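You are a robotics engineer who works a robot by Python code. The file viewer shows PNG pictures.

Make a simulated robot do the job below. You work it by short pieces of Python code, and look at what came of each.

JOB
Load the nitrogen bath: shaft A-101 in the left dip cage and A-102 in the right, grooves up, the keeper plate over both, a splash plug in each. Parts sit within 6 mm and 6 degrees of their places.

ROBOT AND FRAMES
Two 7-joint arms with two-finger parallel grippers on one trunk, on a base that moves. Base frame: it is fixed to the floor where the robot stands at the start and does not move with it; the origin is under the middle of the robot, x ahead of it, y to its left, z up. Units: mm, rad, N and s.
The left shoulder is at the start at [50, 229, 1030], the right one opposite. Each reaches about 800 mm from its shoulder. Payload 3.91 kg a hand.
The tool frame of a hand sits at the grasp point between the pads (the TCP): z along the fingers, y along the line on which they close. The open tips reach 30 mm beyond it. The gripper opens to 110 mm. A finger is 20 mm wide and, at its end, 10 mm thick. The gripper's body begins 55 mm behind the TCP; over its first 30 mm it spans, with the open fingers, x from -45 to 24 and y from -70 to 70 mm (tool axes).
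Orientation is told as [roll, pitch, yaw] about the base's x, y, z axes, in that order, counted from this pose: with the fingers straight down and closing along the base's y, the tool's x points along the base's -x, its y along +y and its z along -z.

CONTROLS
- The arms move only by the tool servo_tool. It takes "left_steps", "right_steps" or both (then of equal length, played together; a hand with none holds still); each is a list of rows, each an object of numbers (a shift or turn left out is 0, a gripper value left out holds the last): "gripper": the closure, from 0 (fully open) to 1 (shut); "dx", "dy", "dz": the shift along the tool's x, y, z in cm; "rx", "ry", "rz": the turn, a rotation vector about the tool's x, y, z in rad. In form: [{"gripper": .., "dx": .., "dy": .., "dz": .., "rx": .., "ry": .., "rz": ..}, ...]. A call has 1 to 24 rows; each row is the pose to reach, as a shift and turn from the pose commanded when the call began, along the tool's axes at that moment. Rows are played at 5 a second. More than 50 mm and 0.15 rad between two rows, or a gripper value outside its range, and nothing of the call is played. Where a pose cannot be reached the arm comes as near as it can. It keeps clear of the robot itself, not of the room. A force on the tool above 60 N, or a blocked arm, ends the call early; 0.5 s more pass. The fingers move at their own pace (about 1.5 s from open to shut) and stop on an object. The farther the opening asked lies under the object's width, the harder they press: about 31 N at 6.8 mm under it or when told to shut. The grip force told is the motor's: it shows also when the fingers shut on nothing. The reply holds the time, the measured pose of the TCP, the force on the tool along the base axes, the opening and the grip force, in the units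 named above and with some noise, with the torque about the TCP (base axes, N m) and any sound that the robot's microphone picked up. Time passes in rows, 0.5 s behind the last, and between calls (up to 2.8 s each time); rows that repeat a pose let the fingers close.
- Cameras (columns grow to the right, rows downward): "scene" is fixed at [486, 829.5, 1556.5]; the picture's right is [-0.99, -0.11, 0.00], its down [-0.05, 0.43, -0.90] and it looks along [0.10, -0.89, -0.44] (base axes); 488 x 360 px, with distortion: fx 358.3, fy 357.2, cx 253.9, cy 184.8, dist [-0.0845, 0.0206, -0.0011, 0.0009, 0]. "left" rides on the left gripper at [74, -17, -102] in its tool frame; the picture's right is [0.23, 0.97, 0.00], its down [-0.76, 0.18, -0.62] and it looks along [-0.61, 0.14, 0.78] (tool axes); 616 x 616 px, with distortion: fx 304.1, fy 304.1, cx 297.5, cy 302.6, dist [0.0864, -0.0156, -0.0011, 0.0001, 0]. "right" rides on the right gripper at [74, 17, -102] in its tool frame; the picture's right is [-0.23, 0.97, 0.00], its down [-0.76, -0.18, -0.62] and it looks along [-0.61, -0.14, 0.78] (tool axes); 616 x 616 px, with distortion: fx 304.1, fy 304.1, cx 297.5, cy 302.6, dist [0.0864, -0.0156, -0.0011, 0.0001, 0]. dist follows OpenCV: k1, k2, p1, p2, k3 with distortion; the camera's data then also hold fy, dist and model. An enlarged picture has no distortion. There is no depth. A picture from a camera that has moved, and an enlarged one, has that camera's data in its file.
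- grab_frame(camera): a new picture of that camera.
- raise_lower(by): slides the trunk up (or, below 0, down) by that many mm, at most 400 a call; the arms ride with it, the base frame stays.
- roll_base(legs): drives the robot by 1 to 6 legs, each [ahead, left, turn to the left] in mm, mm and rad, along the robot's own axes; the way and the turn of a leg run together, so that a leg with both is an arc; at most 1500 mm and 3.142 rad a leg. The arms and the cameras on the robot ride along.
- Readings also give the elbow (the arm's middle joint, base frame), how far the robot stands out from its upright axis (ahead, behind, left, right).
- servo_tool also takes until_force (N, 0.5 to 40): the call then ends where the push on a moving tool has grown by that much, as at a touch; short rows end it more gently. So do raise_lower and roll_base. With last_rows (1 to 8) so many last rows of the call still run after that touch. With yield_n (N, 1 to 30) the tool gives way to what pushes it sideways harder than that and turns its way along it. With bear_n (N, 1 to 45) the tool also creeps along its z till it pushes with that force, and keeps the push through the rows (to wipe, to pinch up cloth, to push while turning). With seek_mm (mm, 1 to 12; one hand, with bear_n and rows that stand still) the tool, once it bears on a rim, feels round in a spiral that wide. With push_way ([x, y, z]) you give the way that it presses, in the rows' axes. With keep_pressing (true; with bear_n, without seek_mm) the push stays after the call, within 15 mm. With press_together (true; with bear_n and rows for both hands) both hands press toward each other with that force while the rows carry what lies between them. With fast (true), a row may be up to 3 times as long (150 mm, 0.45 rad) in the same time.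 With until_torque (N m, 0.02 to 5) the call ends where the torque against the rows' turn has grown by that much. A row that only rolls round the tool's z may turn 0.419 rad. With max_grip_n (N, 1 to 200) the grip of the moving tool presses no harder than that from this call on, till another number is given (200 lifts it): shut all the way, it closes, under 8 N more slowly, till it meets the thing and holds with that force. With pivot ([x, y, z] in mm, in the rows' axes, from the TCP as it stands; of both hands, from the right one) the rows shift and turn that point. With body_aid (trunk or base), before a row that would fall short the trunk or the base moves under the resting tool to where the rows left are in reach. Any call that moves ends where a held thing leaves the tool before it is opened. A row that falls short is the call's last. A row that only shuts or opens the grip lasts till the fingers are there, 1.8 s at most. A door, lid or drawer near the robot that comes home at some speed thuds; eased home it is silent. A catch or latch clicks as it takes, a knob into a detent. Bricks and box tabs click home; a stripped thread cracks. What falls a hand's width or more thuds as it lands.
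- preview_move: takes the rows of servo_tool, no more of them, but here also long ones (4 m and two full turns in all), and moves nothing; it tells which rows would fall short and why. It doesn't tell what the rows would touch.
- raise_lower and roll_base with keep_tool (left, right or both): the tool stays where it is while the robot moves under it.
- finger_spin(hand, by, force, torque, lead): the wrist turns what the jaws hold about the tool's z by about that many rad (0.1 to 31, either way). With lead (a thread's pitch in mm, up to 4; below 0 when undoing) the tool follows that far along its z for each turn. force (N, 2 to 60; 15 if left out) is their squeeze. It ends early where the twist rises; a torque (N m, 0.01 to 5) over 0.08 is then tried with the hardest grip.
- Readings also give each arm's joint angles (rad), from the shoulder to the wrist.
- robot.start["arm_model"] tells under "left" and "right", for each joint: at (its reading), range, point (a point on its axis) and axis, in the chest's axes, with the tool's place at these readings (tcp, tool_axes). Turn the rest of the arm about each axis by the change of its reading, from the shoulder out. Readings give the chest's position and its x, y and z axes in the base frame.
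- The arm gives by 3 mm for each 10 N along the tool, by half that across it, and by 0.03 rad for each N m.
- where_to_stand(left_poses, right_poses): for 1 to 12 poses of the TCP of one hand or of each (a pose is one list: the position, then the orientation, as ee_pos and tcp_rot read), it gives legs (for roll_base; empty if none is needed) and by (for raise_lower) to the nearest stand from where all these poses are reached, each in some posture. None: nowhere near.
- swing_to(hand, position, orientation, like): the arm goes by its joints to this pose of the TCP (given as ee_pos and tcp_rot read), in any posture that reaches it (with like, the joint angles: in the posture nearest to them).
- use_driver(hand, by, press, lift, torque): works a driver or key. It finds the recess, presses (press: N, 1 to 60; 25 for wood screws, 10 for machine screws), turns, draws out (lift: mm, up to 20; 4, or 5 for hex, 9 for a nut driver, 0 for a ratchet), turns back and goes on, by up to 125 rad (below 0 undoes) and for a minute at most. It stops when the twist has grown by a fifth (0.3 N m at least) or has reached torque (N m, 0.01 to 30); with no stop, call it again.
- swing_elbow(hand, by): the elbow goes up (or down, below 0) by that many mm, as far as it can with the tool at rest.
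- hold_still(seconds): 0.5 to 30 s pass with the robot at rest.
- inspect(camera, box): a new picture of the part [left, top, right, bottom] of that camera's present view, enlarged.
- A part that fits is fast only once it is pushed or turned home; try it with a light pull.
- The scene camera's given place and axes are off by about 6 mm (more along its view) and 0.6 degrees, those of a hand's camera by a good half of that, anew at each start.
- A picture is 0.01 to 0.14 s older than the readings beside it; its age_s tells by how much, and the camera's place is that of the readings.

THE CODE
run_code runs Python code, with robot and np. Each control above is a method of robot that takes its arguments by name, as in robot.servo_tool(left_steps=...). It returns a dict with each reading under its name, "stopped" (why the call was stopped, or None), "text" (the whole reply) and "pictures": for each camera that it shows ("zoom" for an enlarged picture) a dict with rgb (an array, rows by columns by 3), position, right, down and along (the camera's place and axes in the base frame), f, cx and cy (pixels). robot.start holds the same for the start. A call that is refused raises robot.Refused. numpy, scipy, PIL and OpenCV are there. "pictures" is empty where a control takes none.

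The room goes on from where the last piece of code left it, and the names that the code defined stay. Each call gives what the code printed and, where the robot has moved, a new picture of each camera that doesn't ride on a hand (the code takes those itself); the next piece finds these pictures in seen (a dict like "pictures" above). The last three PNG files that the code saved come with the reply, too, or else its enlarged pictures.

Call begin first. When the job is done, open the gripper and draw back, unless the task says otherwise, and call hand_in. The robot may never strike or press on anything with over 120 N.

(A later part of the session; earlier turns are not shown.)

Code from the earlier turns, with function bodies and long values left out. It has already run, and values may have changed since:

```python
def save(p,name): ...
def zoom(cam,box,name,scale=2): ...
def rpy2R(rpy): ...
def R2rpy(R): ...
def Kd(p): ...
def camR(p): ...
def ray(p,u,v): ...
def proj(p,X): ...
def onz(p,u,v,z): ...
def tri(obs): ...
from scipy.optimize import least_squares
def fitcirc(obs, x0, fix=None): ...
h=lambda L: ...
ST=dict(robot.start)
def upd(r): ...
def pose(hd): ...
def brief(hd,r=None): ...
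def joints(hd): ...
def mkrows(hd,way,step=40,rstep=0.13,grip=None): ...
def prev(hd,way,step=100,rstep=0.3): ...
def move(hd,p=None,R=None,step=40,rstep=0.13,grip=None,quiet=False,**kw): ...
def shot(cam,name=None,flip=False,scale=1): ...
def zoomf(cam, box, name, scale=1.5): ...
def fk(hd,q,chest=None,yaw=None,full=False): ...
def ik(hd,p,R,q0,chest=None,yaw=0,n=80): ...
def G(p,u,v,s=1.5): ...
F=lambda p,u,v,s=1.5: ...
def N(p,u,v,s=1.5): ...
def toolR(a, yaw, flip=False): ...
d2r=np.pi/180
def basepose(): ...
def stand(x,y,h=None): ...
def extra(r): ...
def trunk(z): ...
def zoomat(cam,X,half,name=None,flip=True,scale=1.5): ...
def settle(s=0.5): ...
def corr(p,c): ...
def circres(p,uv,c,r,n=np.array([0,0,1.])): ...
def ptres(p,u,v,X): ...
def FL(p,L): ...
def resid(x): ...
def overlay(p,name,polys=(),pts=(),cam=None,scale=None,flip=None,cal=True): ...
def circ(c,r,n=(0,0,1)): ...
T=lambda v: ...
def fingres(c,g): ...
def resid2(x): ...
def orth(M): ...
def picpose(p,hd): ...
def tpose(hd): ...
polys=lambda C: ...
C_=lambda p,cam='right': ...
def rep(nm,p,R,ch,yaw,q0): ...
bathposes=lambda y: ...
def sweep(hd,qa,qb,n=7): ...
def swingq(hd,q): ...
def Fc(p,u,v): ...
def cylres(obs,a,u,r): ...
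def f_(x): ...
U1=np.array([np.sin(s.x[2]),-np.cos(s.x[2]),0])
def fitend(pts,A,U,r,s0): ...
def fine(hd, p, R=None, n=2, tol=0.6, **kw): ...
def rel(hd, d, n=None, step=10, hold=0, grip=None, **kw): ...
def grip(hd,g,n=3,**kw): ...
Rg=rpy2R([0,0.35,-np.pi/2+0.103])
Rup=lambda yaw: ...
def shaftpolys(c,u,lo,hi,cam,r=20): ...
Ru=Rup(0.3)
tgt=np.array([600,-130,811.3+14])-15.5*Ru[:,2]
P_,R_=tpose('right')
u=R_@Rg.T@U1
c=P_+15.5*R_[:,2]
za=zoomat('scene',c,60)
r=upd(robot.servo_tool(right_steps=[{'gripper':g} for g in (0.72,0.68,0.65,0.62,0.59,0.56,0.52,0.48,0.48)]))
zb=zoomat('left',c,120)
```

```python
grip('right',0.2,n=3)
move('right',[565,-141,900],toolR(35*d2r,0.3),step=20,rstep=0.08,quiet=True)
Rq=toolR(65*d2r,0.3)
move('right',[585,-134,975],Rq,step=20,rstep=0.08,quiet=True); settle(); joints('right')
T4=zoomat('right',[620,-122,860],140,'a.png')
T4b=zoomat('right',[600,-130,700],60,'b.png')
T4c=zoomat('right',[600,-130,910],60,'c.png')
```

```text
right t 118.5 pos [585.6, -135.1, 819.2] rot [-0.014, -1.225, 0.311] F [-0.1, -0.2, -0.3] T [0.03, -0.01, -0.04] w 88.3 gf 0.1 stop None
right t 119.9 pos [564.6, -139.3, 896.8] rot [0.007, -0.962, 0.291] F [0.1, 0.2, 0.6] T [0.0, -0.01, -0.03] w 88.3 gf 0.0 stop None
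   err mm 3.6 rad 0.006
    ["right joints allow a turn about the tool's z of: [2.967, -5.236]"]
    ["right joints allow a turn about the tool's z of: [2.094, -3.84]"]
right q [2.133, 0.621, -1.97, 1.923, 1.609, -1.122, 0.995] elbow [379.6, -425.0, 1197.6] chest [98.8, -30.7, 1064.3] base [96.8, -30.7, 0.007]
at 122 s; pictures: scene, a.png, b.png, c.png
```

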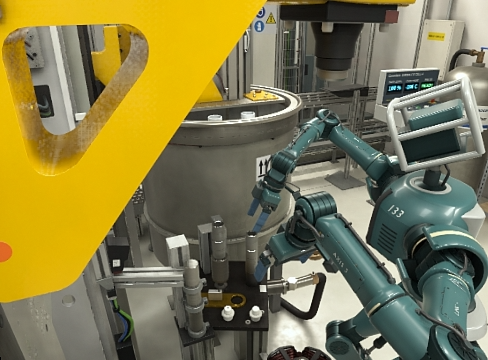

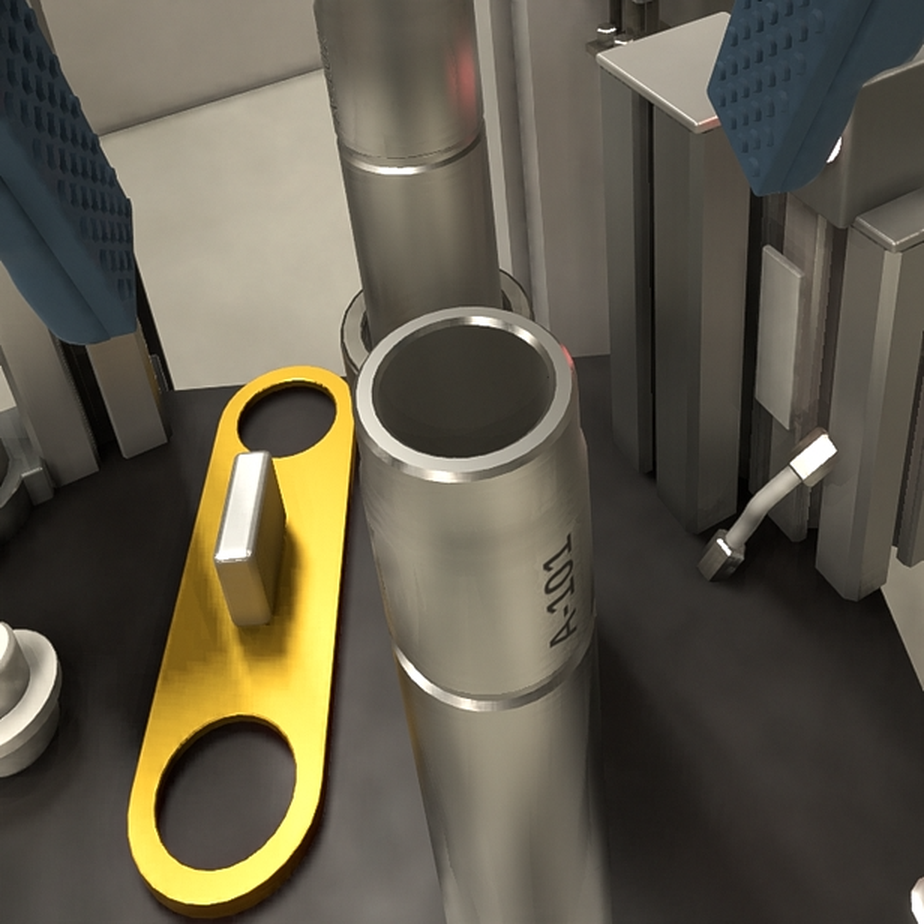

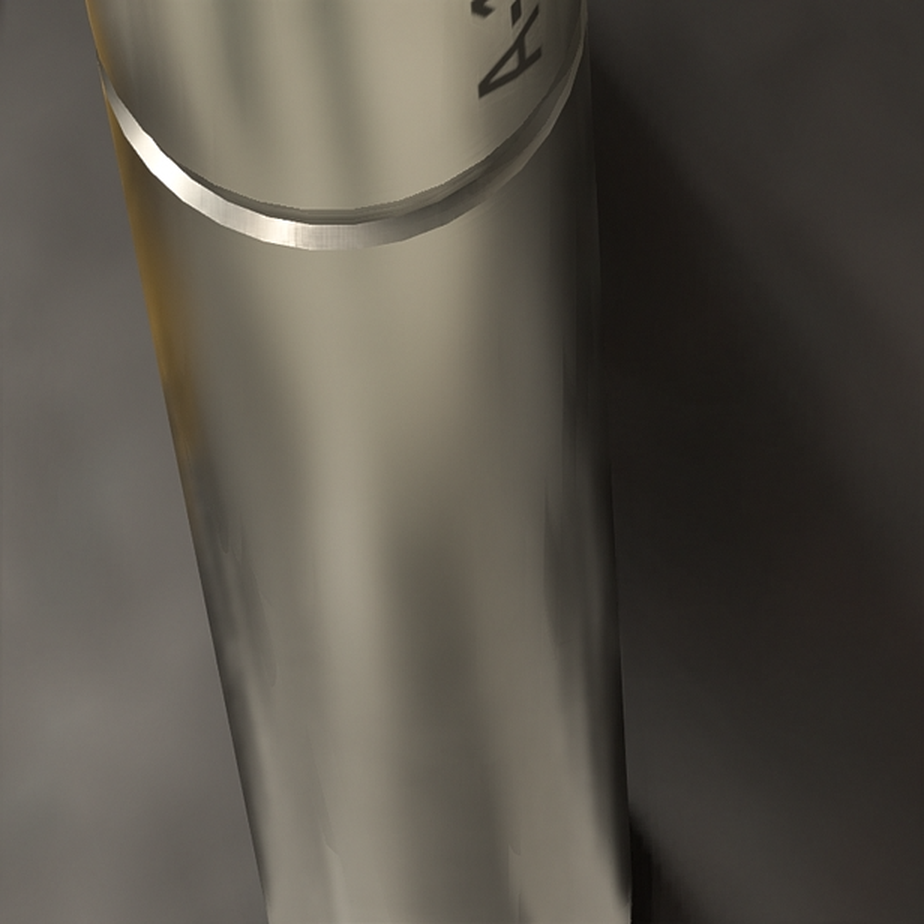

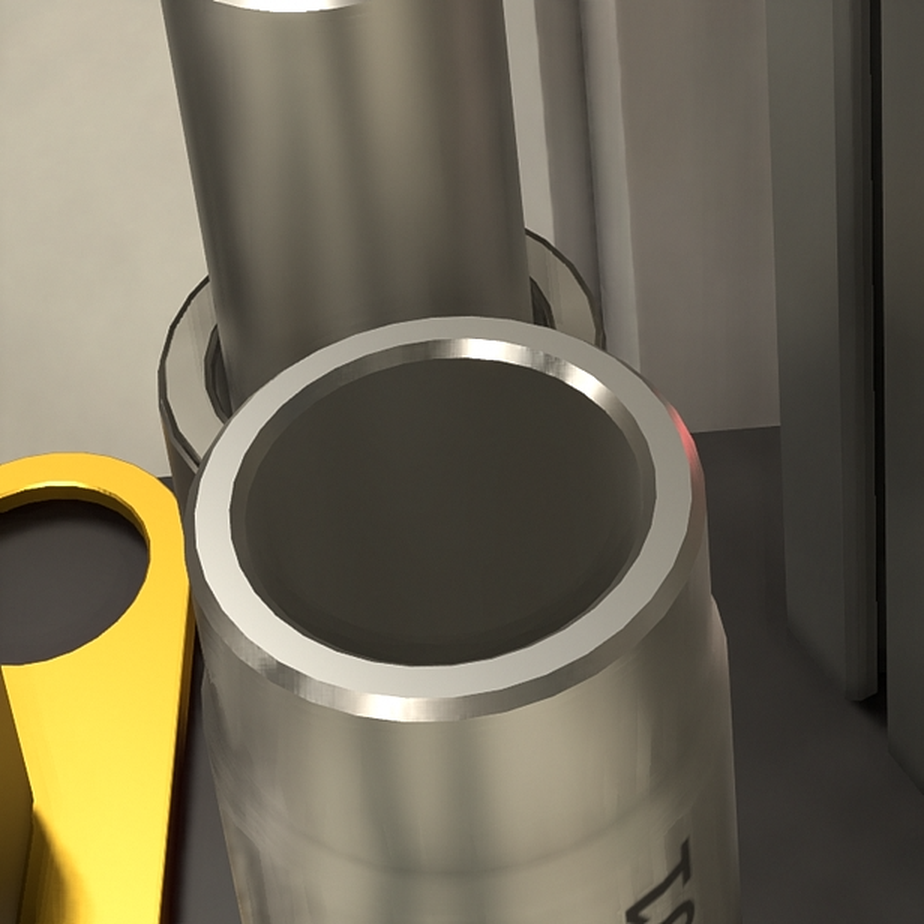

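```python
outer=[(196,528),(215,455),(290,370),(375,329),(462,317),(575,339),(665,403),(692,485),(680,555),(600,645),(500,688),(410,697),(300,672),(225,605)]
inner=[(230,520),(250,455),(310,385),(385,349),(460,338),(560,357),(635,420),(657,490),(640,560),(585,620),(495,658),(410,665),(315,640),(252,585)]
sil=[Fc(T4b,*p) for p in[(105,90),(135,250),(190,530),(230,720),(265,900),(590,100),(603,350),(617,620),(630,880)]]+[Fc(T4c,*p) for p in [(729,660),(740,850),(205,730),(238,910)]]
q4=C_(T4c)
def f_(x):
    c=np.array(x[:3]); return np.r_[circres(q4,FL(T4c,outer),c,x[3])/0.1,circres(q4,FL(T4c,inner),c,x[4])/0.1,cylres(sil,c,np.array([0,0,1.]),x[5])/0.3,(x[5]-19.9)/0.1]
s=least_squares(f_,[600,-130,910,17,15,20]); print(s.x,s.fun.round(1)); S1top=s.x[:3].copy(); RTO,RTI=s.x[3:5]
```

```text
[ 601.373 -130.066  911.764   17.862   15.407   19.887] [ 1.4 -0.9 -0.5  0.5 -0.1 -0.9  1.5 -0.4  0.5 -0.6 -0.7 -0.3  1.1 -0.9  1.3 -2.1 -0.2  0.5  0.7  0.8 -1.2 -0.8  1.   1.3 -0.4 -0.8 -0.2  0.3 -0.   0.3  0.3
 -0.5 -0.5 -0.5 -0.4 -0.2 -0.1 -0.2  0.2  0.3  0.9 -0.1]
at 122 s; pictures: none, as the robot has not moved
```

```python
Pq=np.array([600.5,-130,875.])
move('right',Pq+[-6,-2,30],Rq,step=15,grip=0.36,quiet=True)
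move('right',Pq,Rq,step=8,quiet=True,until_force=6); fine('right',Pq,Rq)
r=upd(robot.servo_tool(right_steps=[{'gripper':g} for g in (0.5,0.56,0.6,0.63,0.66,0.7,0.8,1,1,1)])); brief('right'); print(extra(r))
Pg1,Rg1=tpose('right'); print(Pg1,R2rpy(Rg1))
H1=zoomat('right',[600,-130,700],70); overlay(H1,'a.png',shaftpolys(np.array([600,-130,700.3]),np.array([0,0,1.]),0,210,H1['position']))
rel('right',[0,0,15],step=3,hold=2); settle(0.6); brief('right')
H2=zoomat('right',[600,-130,715],70,'b.png')
```

```text
["right joints allow a turn about the tool's z of: [1.92, -4.014]"]
    ["right joints allow a turn about the tool's z of: [1.92, -4.014]"]
right t 126.6 pos [601.3, -130.1, 875.4] rot [0.004, -0.436, 0.296] F [0.5, -0.9, 0.5] T [0.0, -0.03, -0.01] w 70.1 gf 0.0 stop None
right t 129.4 pos [600.2, -128.2, 876.0] rot [0.0, -0.438, 0.299] F [0.3, -0.5, 0.5] T [-0.02, -0.02, -0.01] w 39.9 gf 30.5 stop None
[]
[ 601.585 -129.908  876.909] [ 0.    -0.438  0.298]
right t 131.1 pos [602.8, -128.7, 890.5] rot [0.0, -0.438, 0.299] F [-1.1, 0.6, 0.6] T [-0.03, -0.06, 0.01] w 39.9 gf 30.8 stop None
right t 131.7 pos [602.5, -128.7, 890.5] rot [-0.001, -0.438, 0.299] F [0.7, 0.3, -0.8] T [0.02, -0.14, -0.01] w 39.9 gf 30.8 stop None
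at 132 s; pictures: scene, a.png, b.png
```

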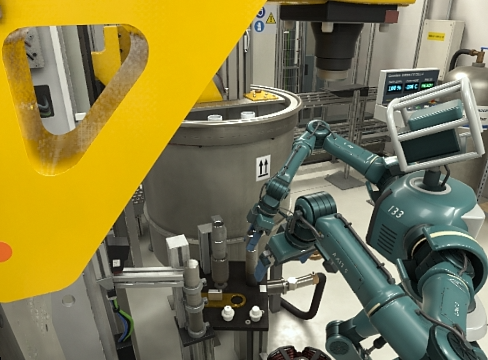

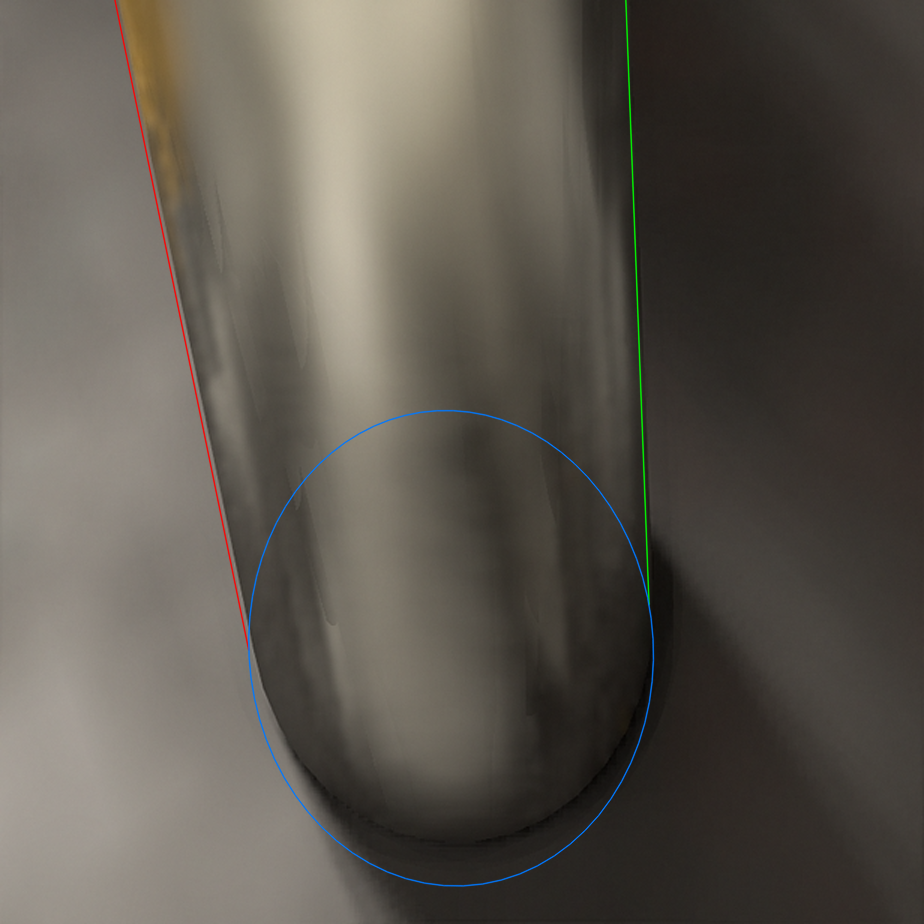

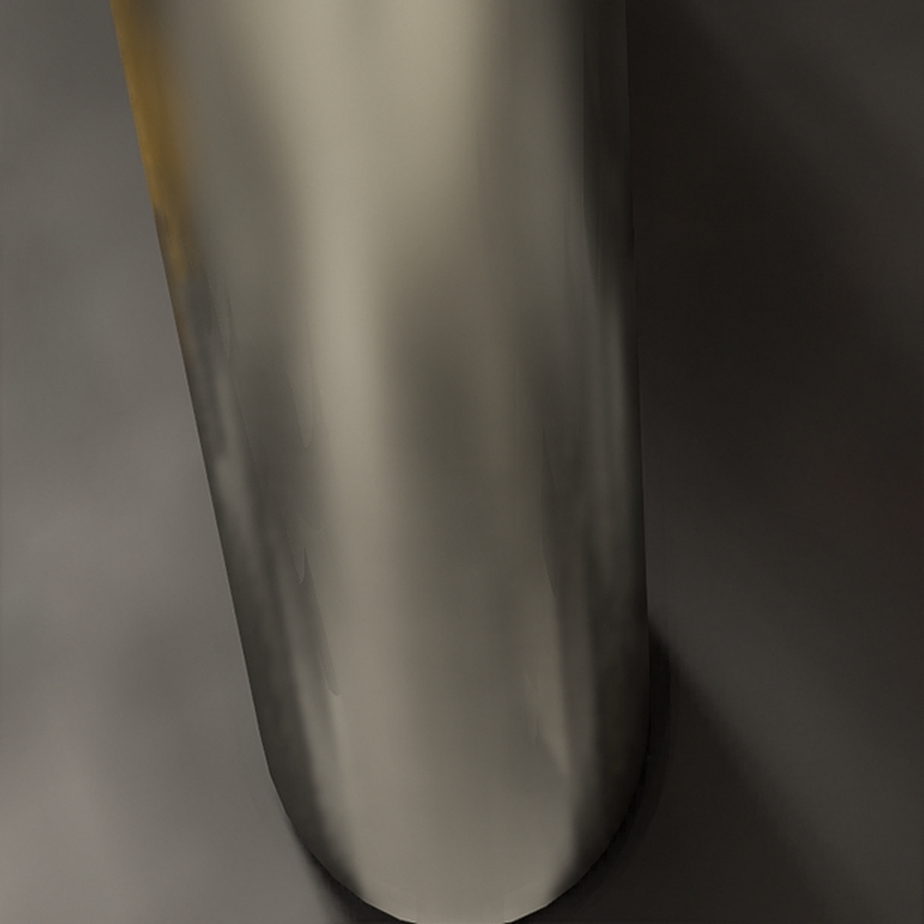

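```python
zb=zoomat('left',[600,-130,810],110); overlay(zb,'b.png',shaftpolys(np.array([600,-130,700.3]),np.array([0,0,1.]),0,210,zb['position']))
zc=zoomat('left',[600,-130,890],55,'c.png')
G4=shot('right','r.png',flip=True,scale=1.5)
```

```text
at 132 s; pictures: b.png, c.png, r.png
```

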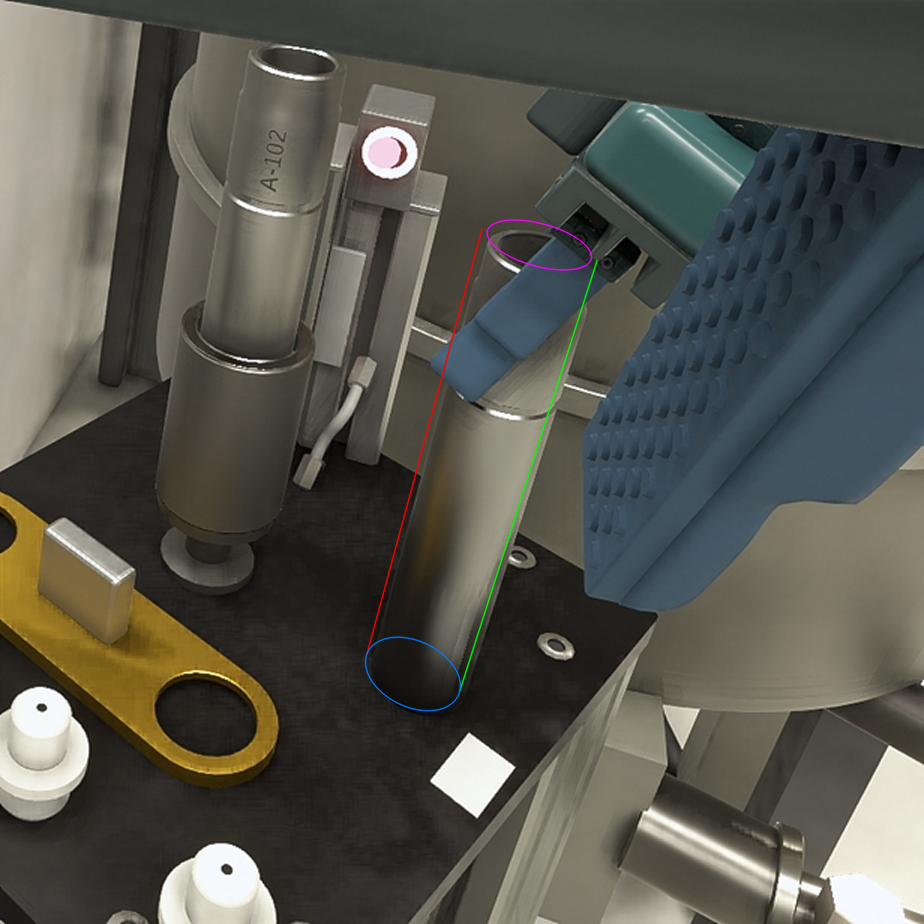

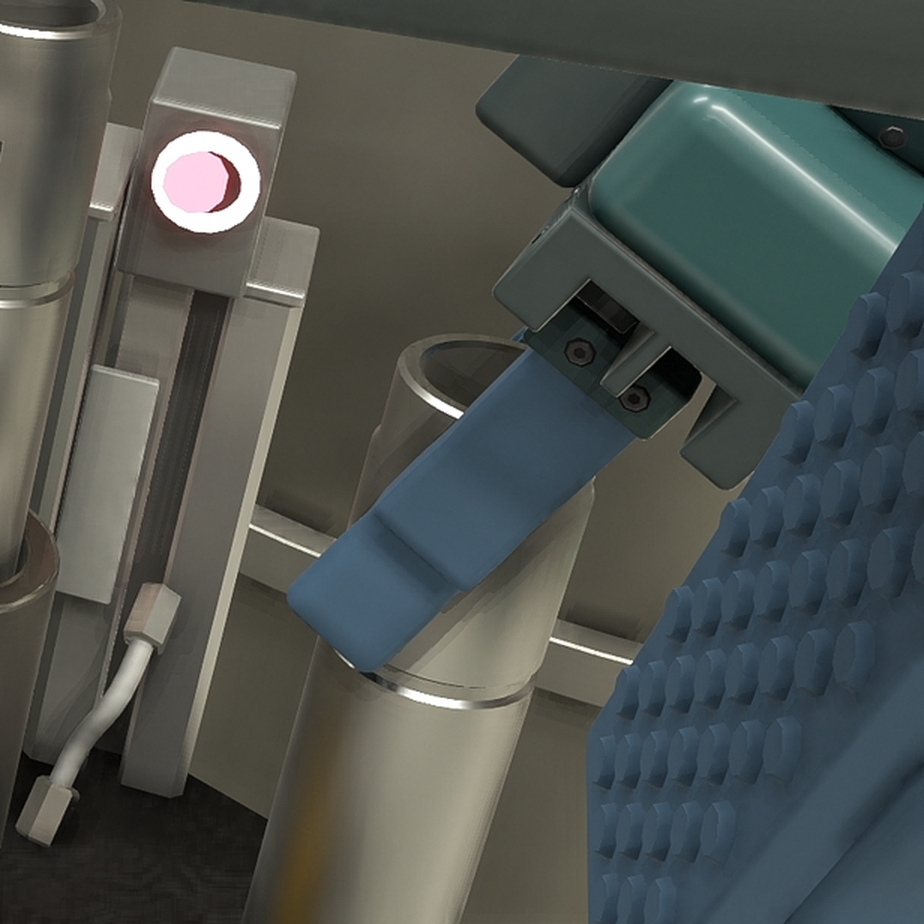

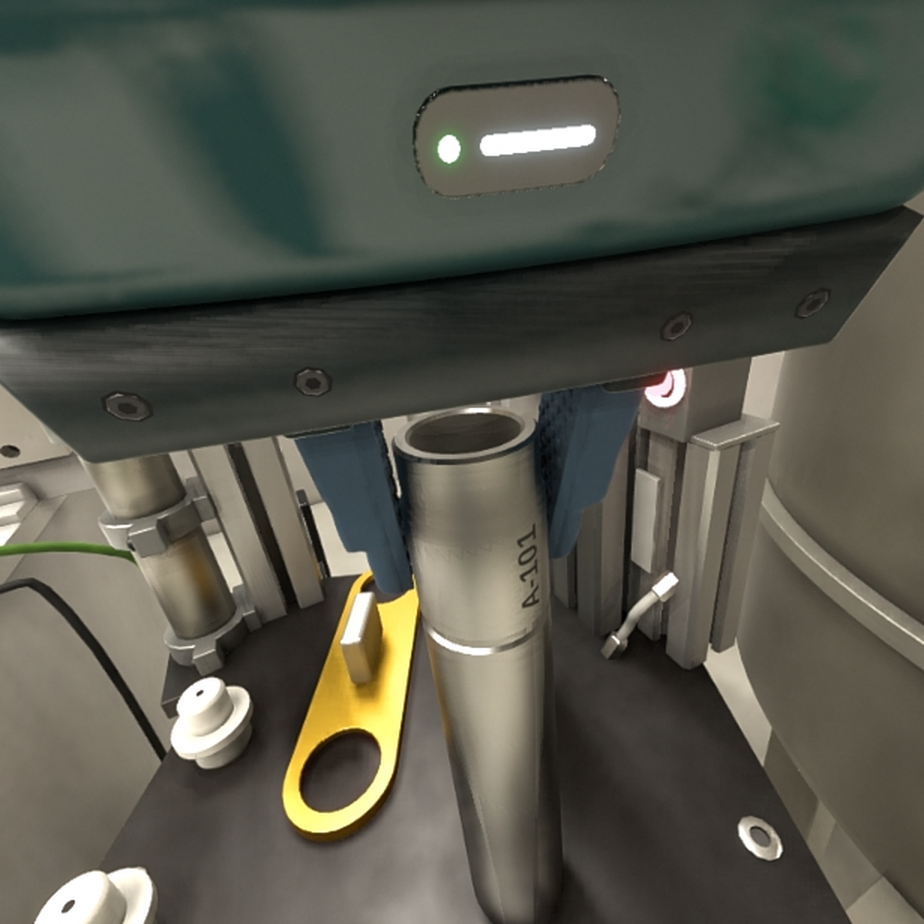

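```python
for f in (2,4,7):
    z0=ST['right_ee_pos'][2]
    print('until',f); r=rel('right',[0,0,-6],step=1.0,until_force=f); 
    settle(0.6); brief('right')
    if not r['stopped']: break
```

```text
until 2
right t 133.1 pos [602.5, -128.6, 890.5] rot [-0.001, -0.438, 0.299] F [1.0, 1.3, 0.7] T [-0.01, -0.07, 0.02] w 39.9 gf 30.7 stop stopped in row 4 (right hand): the force on the tool changed by as much as was asked; the commanded pose now lies on the row's line, as far along as the tool got
    ["stopped in row 4 (right hand): the force on the tool changed by as much as was asked; the commanded pose now lies on the row's line, as far along as the tool got"]
right t 133.7 pos [602.6, -128.2, 889.2] rot [0.0, -0.44, 0.299] F [1.6, 0.2, -0.5] T [-0.04, -0.2, 0.02] w 39.9 gf 30.7 stop None
until 4
right t 134.9 pos [602.7, -128.2, 889.2] rot [-0.001, -0.439, 0.3] F [1.3, -0.2, 0.3] T [-0.07, -0.12, 0.02] w 39.9 gf 30.8 stop stopped in row 4 (right hand): the force on the tool changed by as much as was asked; the commanded pose now lies on the row's line, as far along as the tool got
    ["stopped in row 4 (right hand): the force on the tool changed by as much as was asked; the commanded pose now lies on the row's line, as far along as the tool got"]
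right t 135.5 pos [602.3, -128.2, 889.2] rot [0.0, -0.442, 0.298] F [1.6, 0.0, 0.7] T [0.0, -0.18, -0.02] w 39.9 gf 30.8 stop None
until 7
right t 137.2 pos [603.0, -128.1, 889.2] rot [-0.002, -0.438, 0.3] F [0.7, 1.4, 0.4] T [-0.03, -0.05, 0.01] w 39.9 gf 31.3 stop stopped in row 6 (right hand): the force on the tool changed by as much as was asked; the commanded pose now lies on the row's line, as far along as the tool got
    ["stopped in row 6 (right hand): the force on the tool changed by as much as was asked; the commanded pose now lies on the row's line, as far along as the tool got"]
right t 137.8 pos [603.0, -128.1, 889.2] rot [-0.002, -0.438, 0.3] F [0.1, 0.5, 0.3] T [-0.07, -0.11, 0.01] w 39.9 gf 30.9 stop None
at 138 s; pictures: scene
```

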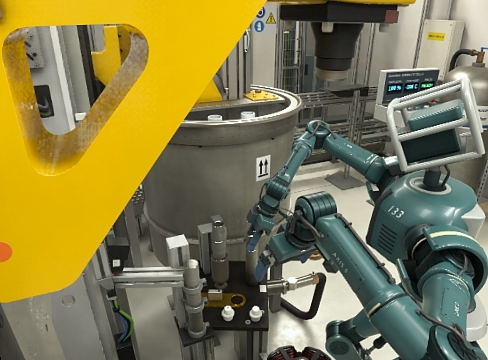

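```python
def topz(name=None):
    z=zoomat('left',[600,-130,865],40,name); return z
topz('a.png')
for i in range(6):
    rel('right',[0,0,1.0],n=1,hold=3)
settle(1); brief('right'); topz('b.png')
```

```text
right t 139.2 pos [602.8, -128.3, 889.2] rot [0.0, -0.44, 0.298] F [0.6, 0.1, -1.3] T [-0.02, -0.14, 0.03] w 39.9 gf 31.0 stop None
right t 140.1 pos [602.7, -128.5, 889.2] rot [0.001, -0.436, 0.299] F [0.3, -0.1, -6.1] T [0.05, -0.02, 0.02] w 39.9 gf 30.7 stop None
right t 141.0 pos [600.9, -129.5, 890.5] rot [0.003, -0.436, 0.299] F [-0.4, 0.2, -7.0] T [0.0, 0.02, 0.02] w 39.9 gf 30.3 stop None
right t 141.9 pos [602.1, -130.3, 892.1] rot [0.003, -0.436, 0.299] F [0.1, 0.1, -6.4] T [-0.02, -0.02, 0.0] w 39.9 gf 30.7 stop None
right t 142.8 pos [602.4, -129.2, 893.4] rot [0.003, -0.436, 0.299] F [0.3, -0.2, -9.5] T [0.0, -0.05, -0.01] w 39.9 gf 31.5 stop None
right t 143.7 pos [604.0, -130.1, 893.6] rot [0.003, -0.436, 0.299] F [0.5, -0.8, -9.6] T [-0.01, -0.02, -0.01] w 39.9 gf 30.9 stop None
right t 144.7 pos [604.0, -130.2, 893.5] rot [0.003, -0.436, 0.299] F [0.7, -0.1, -8.9] T [0.01, 0.0, 0.01] w 39.9 gf 30.7 stop None
at 145 s; pictures: scene, a.png, b.png
```

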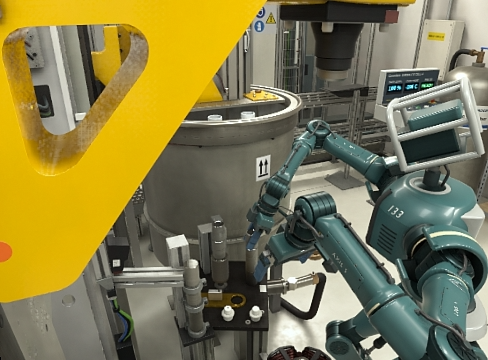

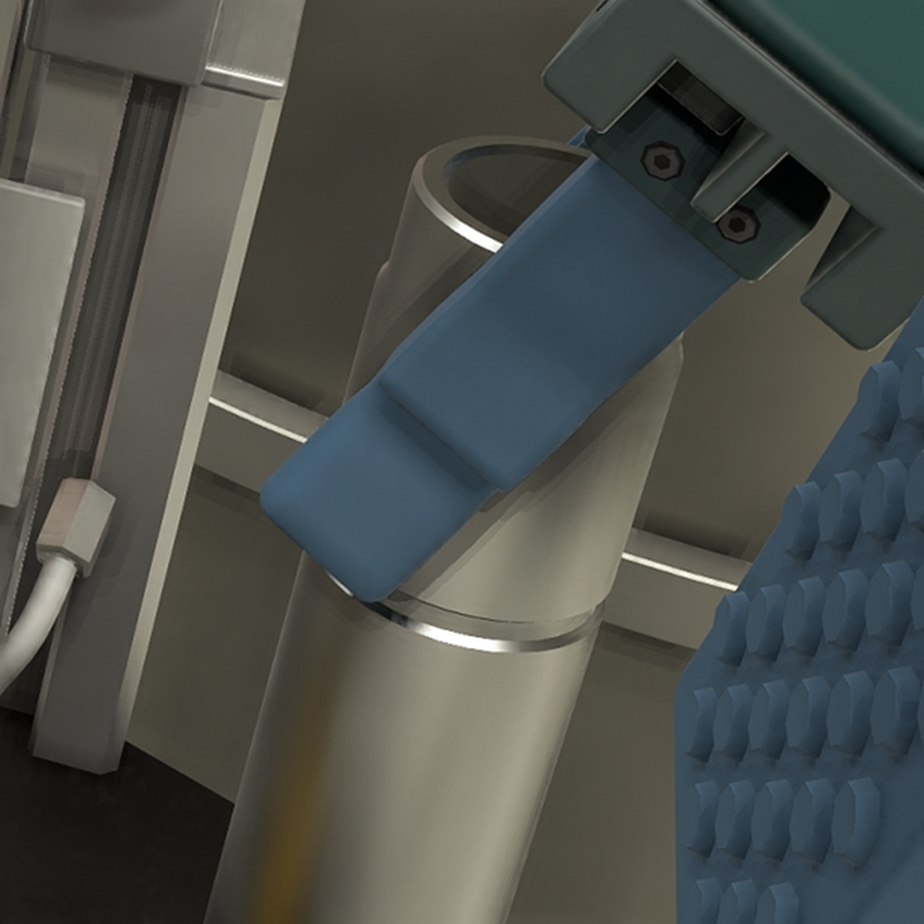

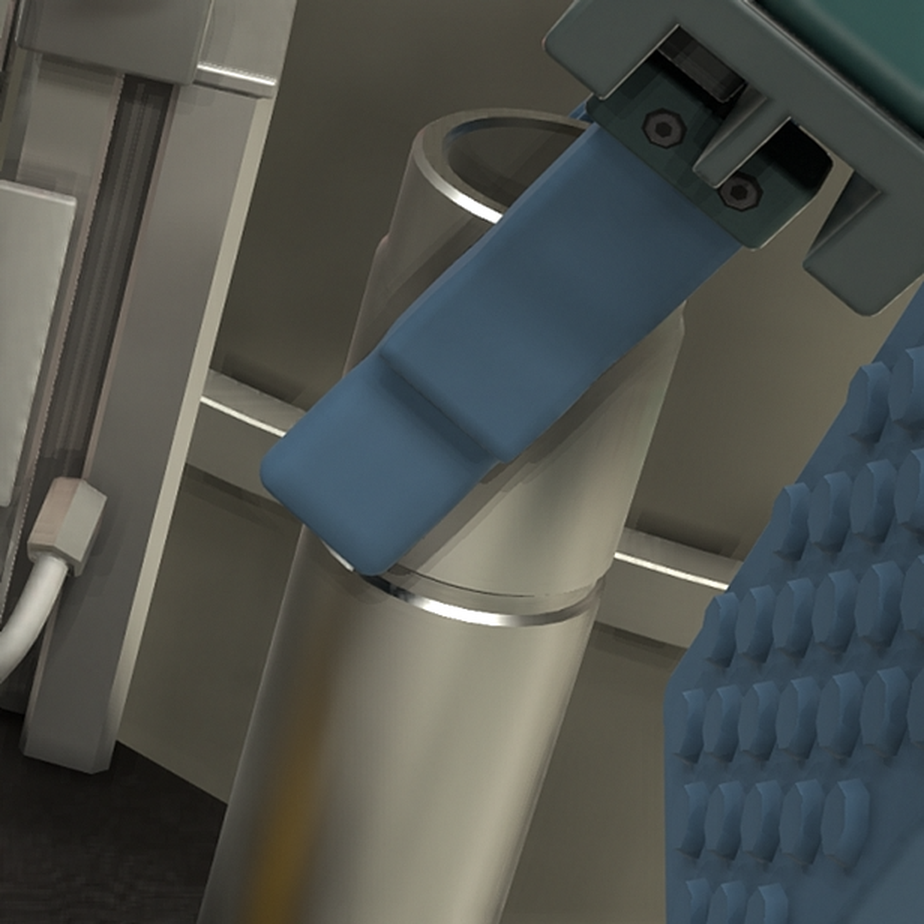

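```python
rel('right',[0,0,-4.0],n=4,hold=3)
for i in range(10):
    rel('right',[0,0,-1.0],n=1,hold=3)
    if ST['right_ft_force'][2]>28: break
settle(1); brief('right'); topz('b.png')
```

```text
right t 146.2 pos [601.8, -130.4, 889.8] rot [0.001, -0.436, 0.299] F [-0.4, 0.0, -8.7] T [0.0, -0.01, 0.01] w 39.9 gf 31.5 stop None
right t 147.1 pos [602.3, -130.9, 889.8] rot [0.002, -0.439, 0.299] F [0.4, 0.1, -6.1] T [0.01, -0.04, 0.0] w 39.9 gf 30.5 stop None
right t 148.0 pos [602.0, -130.8, 889.8] rot [0.0, -0.44, 0.299] F [0.1, 0.7, -4.0] T [0.0, -0.1, -0.01] w 39.9 gf 30.5 stop None
right t 148.9 pos [601.9, -130.8, 889.8] rot [0.0, -0.44, 0.299] F [1.2, 0.5, -4.0] T [0.02, -0.13, 0.0] w 39.9 gf 30.7 stop None
right t 149.8 pos [601.5, -130.7, 889.8] rot [0.0, -0.442, 0.299] F [1.3, 0.4, 0.8] T [0.0, -0.12, 0.07] w 39.9 gf 31.0 stop None
right t 150.7 pos [601.9, -130.6, 889.8] rot [0.0, -0.441, 0.298] F [2.2, 0.2, 2.8] T [0.0, -0.06, 0.03] w 39.9 gf 31.3 stop None
right t 151.6 pos [601.5, -130.6, 889.8] rot [-0.003, -0.441, 0.3] F [2.1, 0.1, 4.9] T [-0.03, -0.1, 0.02] w 39.9 gf 31.4 stop None
right t 152.5 pos [602.0, -130.5, 889.8] rot [-0.003, -0.438, 0.298] F [0.7, -0.6, 6.9] T [-0.04, 0.01, -0.05] w 39.9 gf 30.3 stop None
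right t 153.4 pos [601.6, -130.4, 889.8] rot [-0.001, -0.441, 0.301] F [1.8, -0.8, 8.8] T [-0.08, 0.01, 0.01] w 39.9 gf 31.2 stop None
right t 154.3 pos [602.0, -130.5, 889.8] rot [-0.001, -0.439, 0.3] F [1.1, -0.5, 9.3] T [-0.04, 0.09, 0.05] w 39.9 gf 30.5 stop None
right t 155.2 pos [602.1, -130.5, 889.8] rot [-0.001, -0.439, 0.3] F [1.2, -1.2, 12.3] T [-0.08, 0.14, 0.02] w 39.9 gf 30.8 stop None
right t 156.2 pos [602.1, -130.5, 889.8] rot [-0.001, -0.439, 0.3] F [0.6, -2.2, 11.2] T [-0.12, 0.15, 0.04] w 39.9 gf 31.0 stop None
at 156 s; pictures: scene, b.png
```

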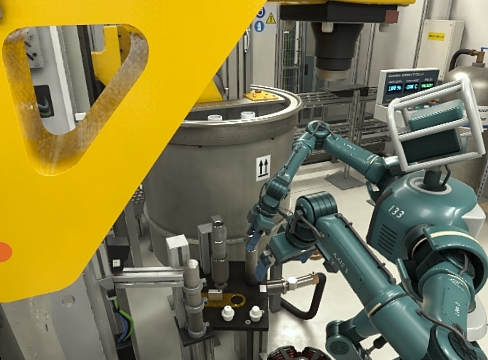

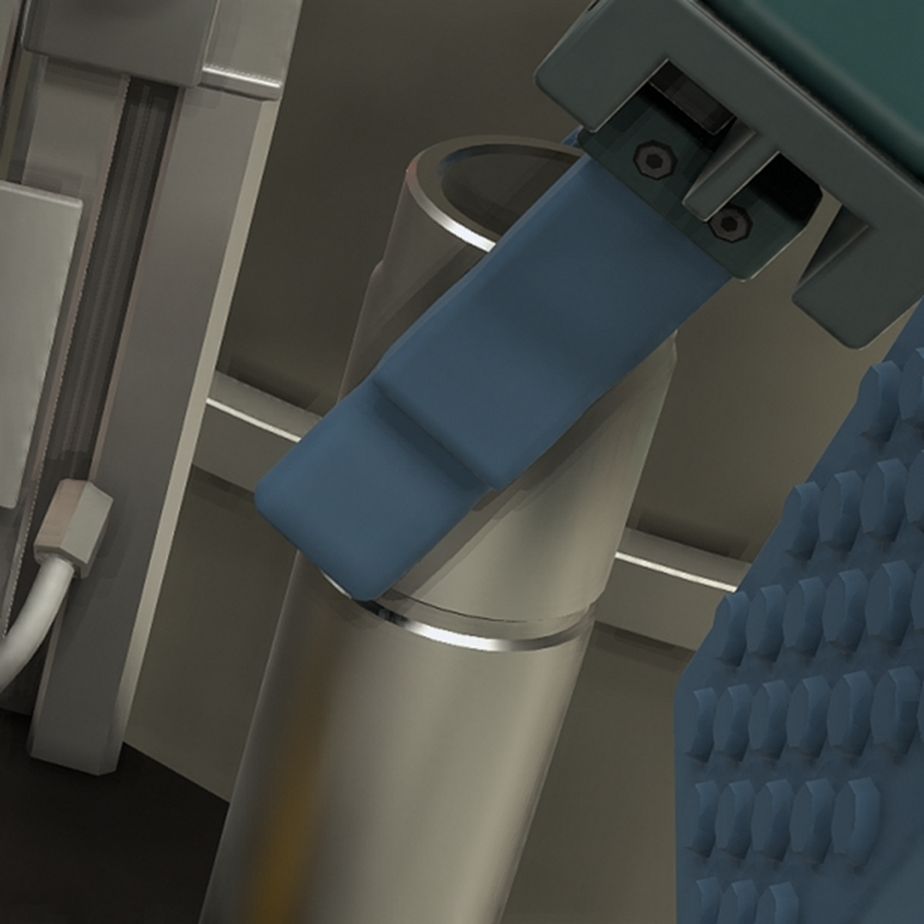

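```python
n=0
for i in range(8):
    rel('right',[0,0,-1.5],n=2,hold=3); n+=1
    if ST['right_ft_force'][2]>25 or ST['right_ee_pos'][2]<886: break
settle(1); brief('right'); topz('b.png')
```

```text
right t 157.3 pos [602.1, -130.5, 889.7] rot [0.001, -0.439, 0.3] F [-0.5, 0.8, 13.1] T [-0.13, 0.18, -0.03] w 39.9 gf 30.9 stop None
right t 158.4 pos [601.6, -130.4, 889.8] rot [-0.001, -0.442, 0.301] F [1.9, -2.0, 17.5] T [-0.19, 0.19, 0.03] w 39.9 gf 31.1 stop None
right t 159.5 pos [601.5, -129.9, 889.8] rot [-0.003, -0.443, 0.301] F [1.8, -3.7, 20.5] T [-0.2, 0.18, 0.05] w 39.9 gf 30.9 stop None
right t 160.6 pos [601.9, -130.1, 889.7] rot [-0.001, -0.443, 0.299] F [0.6, -3.6, 21.9] T [-0.13, 0.22, 0.0] w 39.9 gf 31.1 stop None
right t 161.7 pos [601.8, -130.2, 889.7] rot [-0.001, -0.445, 0.299] F [0.7, -2.9, 22.8] T [-0.15, 0.21, 0.01] w 39.9 gf 30.5 stop None
right t 162.8 pos [602.0, -130.3, 889.4] rot [-0.002, -0.453, 0.3] F [0.5, -3.7, 25.9] T [-0.08, 0.1, 0.03] w 39.9 gf 30.4 stop None
right t 163.8 pos [602.0, -130.3, 889.4] rot [-0.002, -0.454, 0.3] F [0.4, -4.1, 26.0] T [-0.09, 0.14, 0.02] w 39.9 gf 30.6 stop None
at 164 s; pictures: scene, b.png
```

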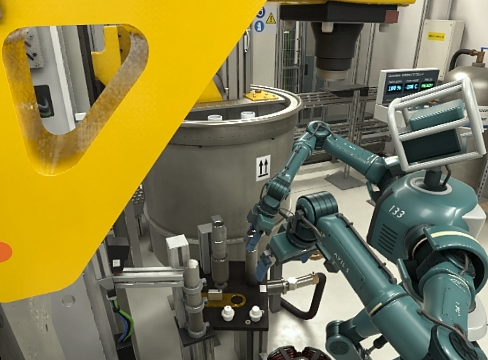

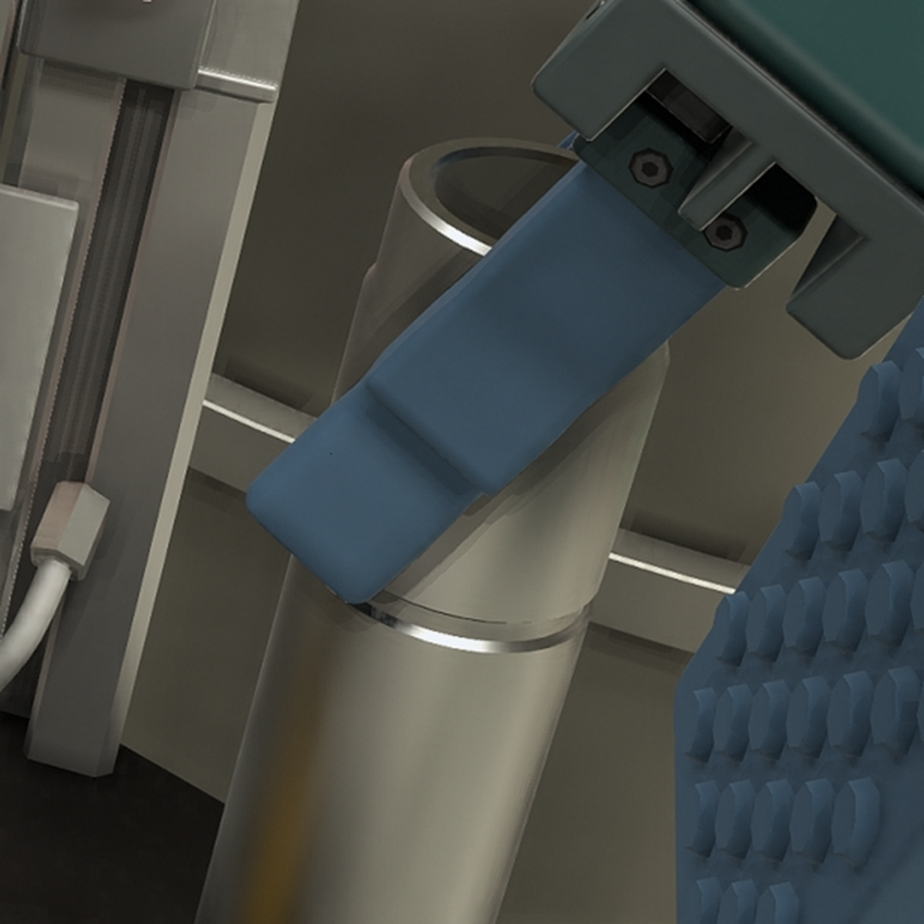

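```python
rel('right',[0,0,8],n=6,hold=3)
for i in range(12):
    if ST['right_ft_force'][2]<2: break
    rel('right',[0,0,float(np.clip(ST['right_ft_force'][2]/3.5,0.7,3))],n=2,hold=3)
r=upd(robot.servo_tool(right_steps=[{'gripper':g} for g in (0.72,0.68,0.65,0.62,0.59,0.56,0.52,0.48,0.48)])); brief('right'); print(extra(r))
settle(1)
topz('a.png')
```

```text
right t 165.7 pos [602.1, -130.2, 889.4] rot [-0.002, -0.453, 0.3] F [-1.0, -2.3, 13.0] T [-0.01, -0.15, -0.04] w 39.9 gf 30.9 stop None
right t 166.8 pos [602.2, -130.2, 889.5] rot [-0.002, -0.453, 0.3] F [0.0, -0.9, 7.9] T [0.03, -0.28, 0.01] w 39.9 gf 30.8 stop None
right t 167.9 pos [602.1, -130.4, 889.4] rot [0.0, -0.453, 0.3] F [0.3, -0.8, 3.4] T [0.05, -0.27, -0.01] w 39.9 gf 30.7 stop None
right t 169.0 pos [602.0, -130.5, 889.4] rot [0.0, -0.448, 0.296] F [1.9, -0.3, 2.3] T [0.08, -0.38, -0.04] w 39.9 gf 30.6 stop None
right t 170.1 pos [602.0, -130.5, 889.4] rot [-0.001, -0.448, 0.3] F [2.3, 0.2, 2.1] T [0.05, -0.32, -0.06] w 39.9 gf 30.8 stop None
right t 171.7 pos [602.3, -130.3, 889.4] rot [-0.001, -0.445, 0.299] F [1.0, -0.5, -0.7] T [0.06, -0.33, -0.02] w 39.9 gf 30.5 stop None
right t 174.1 pos [602.1, -130.4, 889.6] rot [0.0, -0.437, 0.299] F [-0.2, 0.3, -0.5] T [0.0, 0.0, 0.01] w 57.5 gf 0.0 stop None
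[]
at 175 s; pictures: scene, a.png
```

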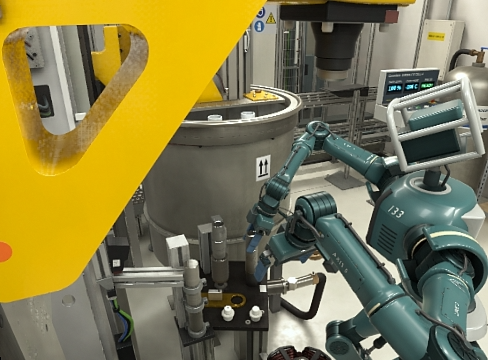

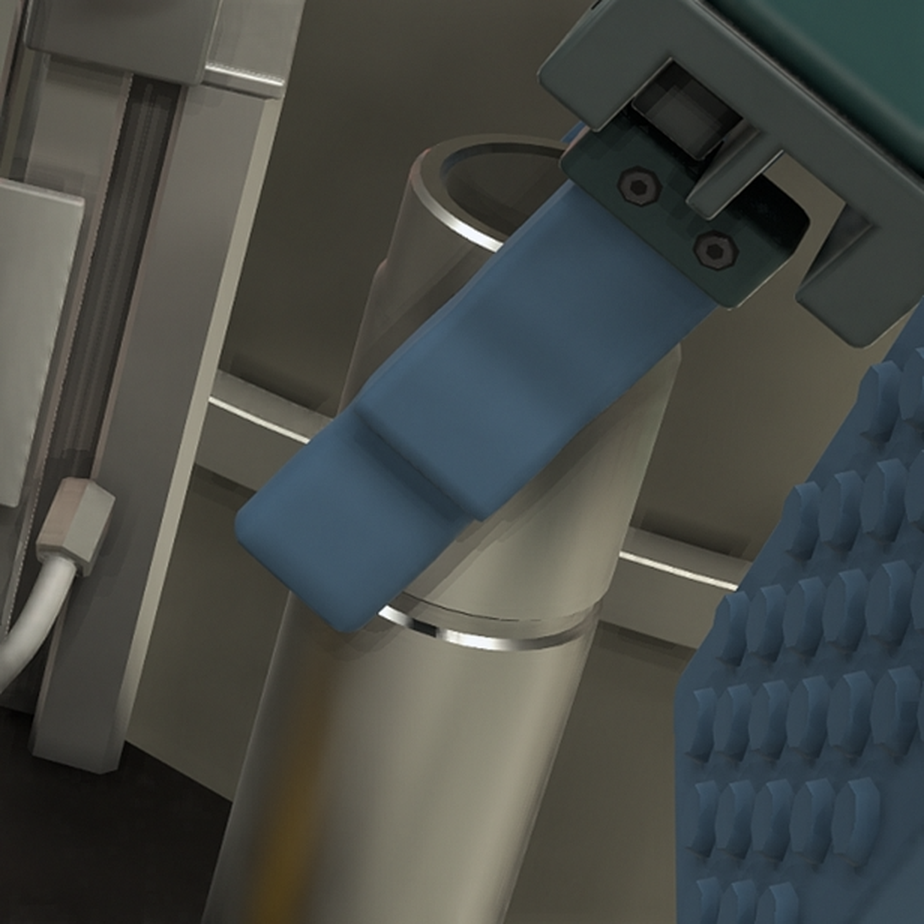

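```python
move('right',Pq,Rq,step=4,quiet=True,until_force=6); fine('right',Pq,Rq)
r=upd(robot.servo_tool(right_steps=[{'gripper':g} for g in (0.56,0.6,0.63,0.66,0.7,0.8,1,1,1)])); brief('right'); print(extra(r))
settle(1); brief('right')
Pg1,Rg1=tpose('right'); print(Pg1,R2rpy(Rg1))
BOX=[262,10,402,150]
def zbox(cam,box,name=None):
    z=robot.inspect(camera=cam,box=box)['pictures']['zoom']; z['cam']=cam
    if name: overlay(z,name)
    return z
H1=zoomat('right',[600,-130,700],70); 
uv=proj(shot('right'),[600,-130,700]); BOX=[int(uv[0]-70),0,int(uv[0]+70),140]; print(uv,BOX)
H1=zbox('right',BOX,'a.png')
rel('right',[0,0,15],step=3,hold=2); settle(0.6); brief('right')
H2=zbox('right',BOX,'b.png'); topz('c.png')
```

```text
["right joints allow a turn about the tool's z of: [1.92, -4.014]"]
right t 177.8 pos [601.4, -128.6, 874.4] rot [0.002, -0.437, 0.299] F [0.2, -0.5, -0.1] T [0.01, 0.0, -0.02] w 57.5 gf 0.0 stop None
right t 180.9 pos [601.3, -128.3, 874.4] rot [0.0, -0.437, 0.299] F [0.3, 1.1, -0.1] T [0.02, 0.03, 0.02] w 40.0 gf 31.0 stop None
[]
right t 181.9 pos [601.3, -128.3, 874.4] rot [0.0, -0.437, 0.299] F [-1.1, 1.4, -0.1] T [0.01, 0.03, 0.02] w 40.0 gf 30.5 stop None
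[ 601.136 -130.058  874.454] [-0.001 -0.435  0.301]
[272.09   54.821] [202, 0, 342, 140]
right t 183.6 pos [603.3, -129.1, 889.5] rot [0.0, -0.437, 0.3] F [-0.4, 1.2, -9.9] T [0.02, 0.01, 0.02] w 40.0 gf 31.1 stop None
right t 184.2 pos [603.4, -129.3, 889.3] rot [0.0, -0.437, 0.299] F [0.2, -0.1, -9.7] T [-0.04, -0.02, 0.05] w 40.0 gf 31.5 stop None
at 184 s; pictures: scene, a.png, b.png, c.png
```

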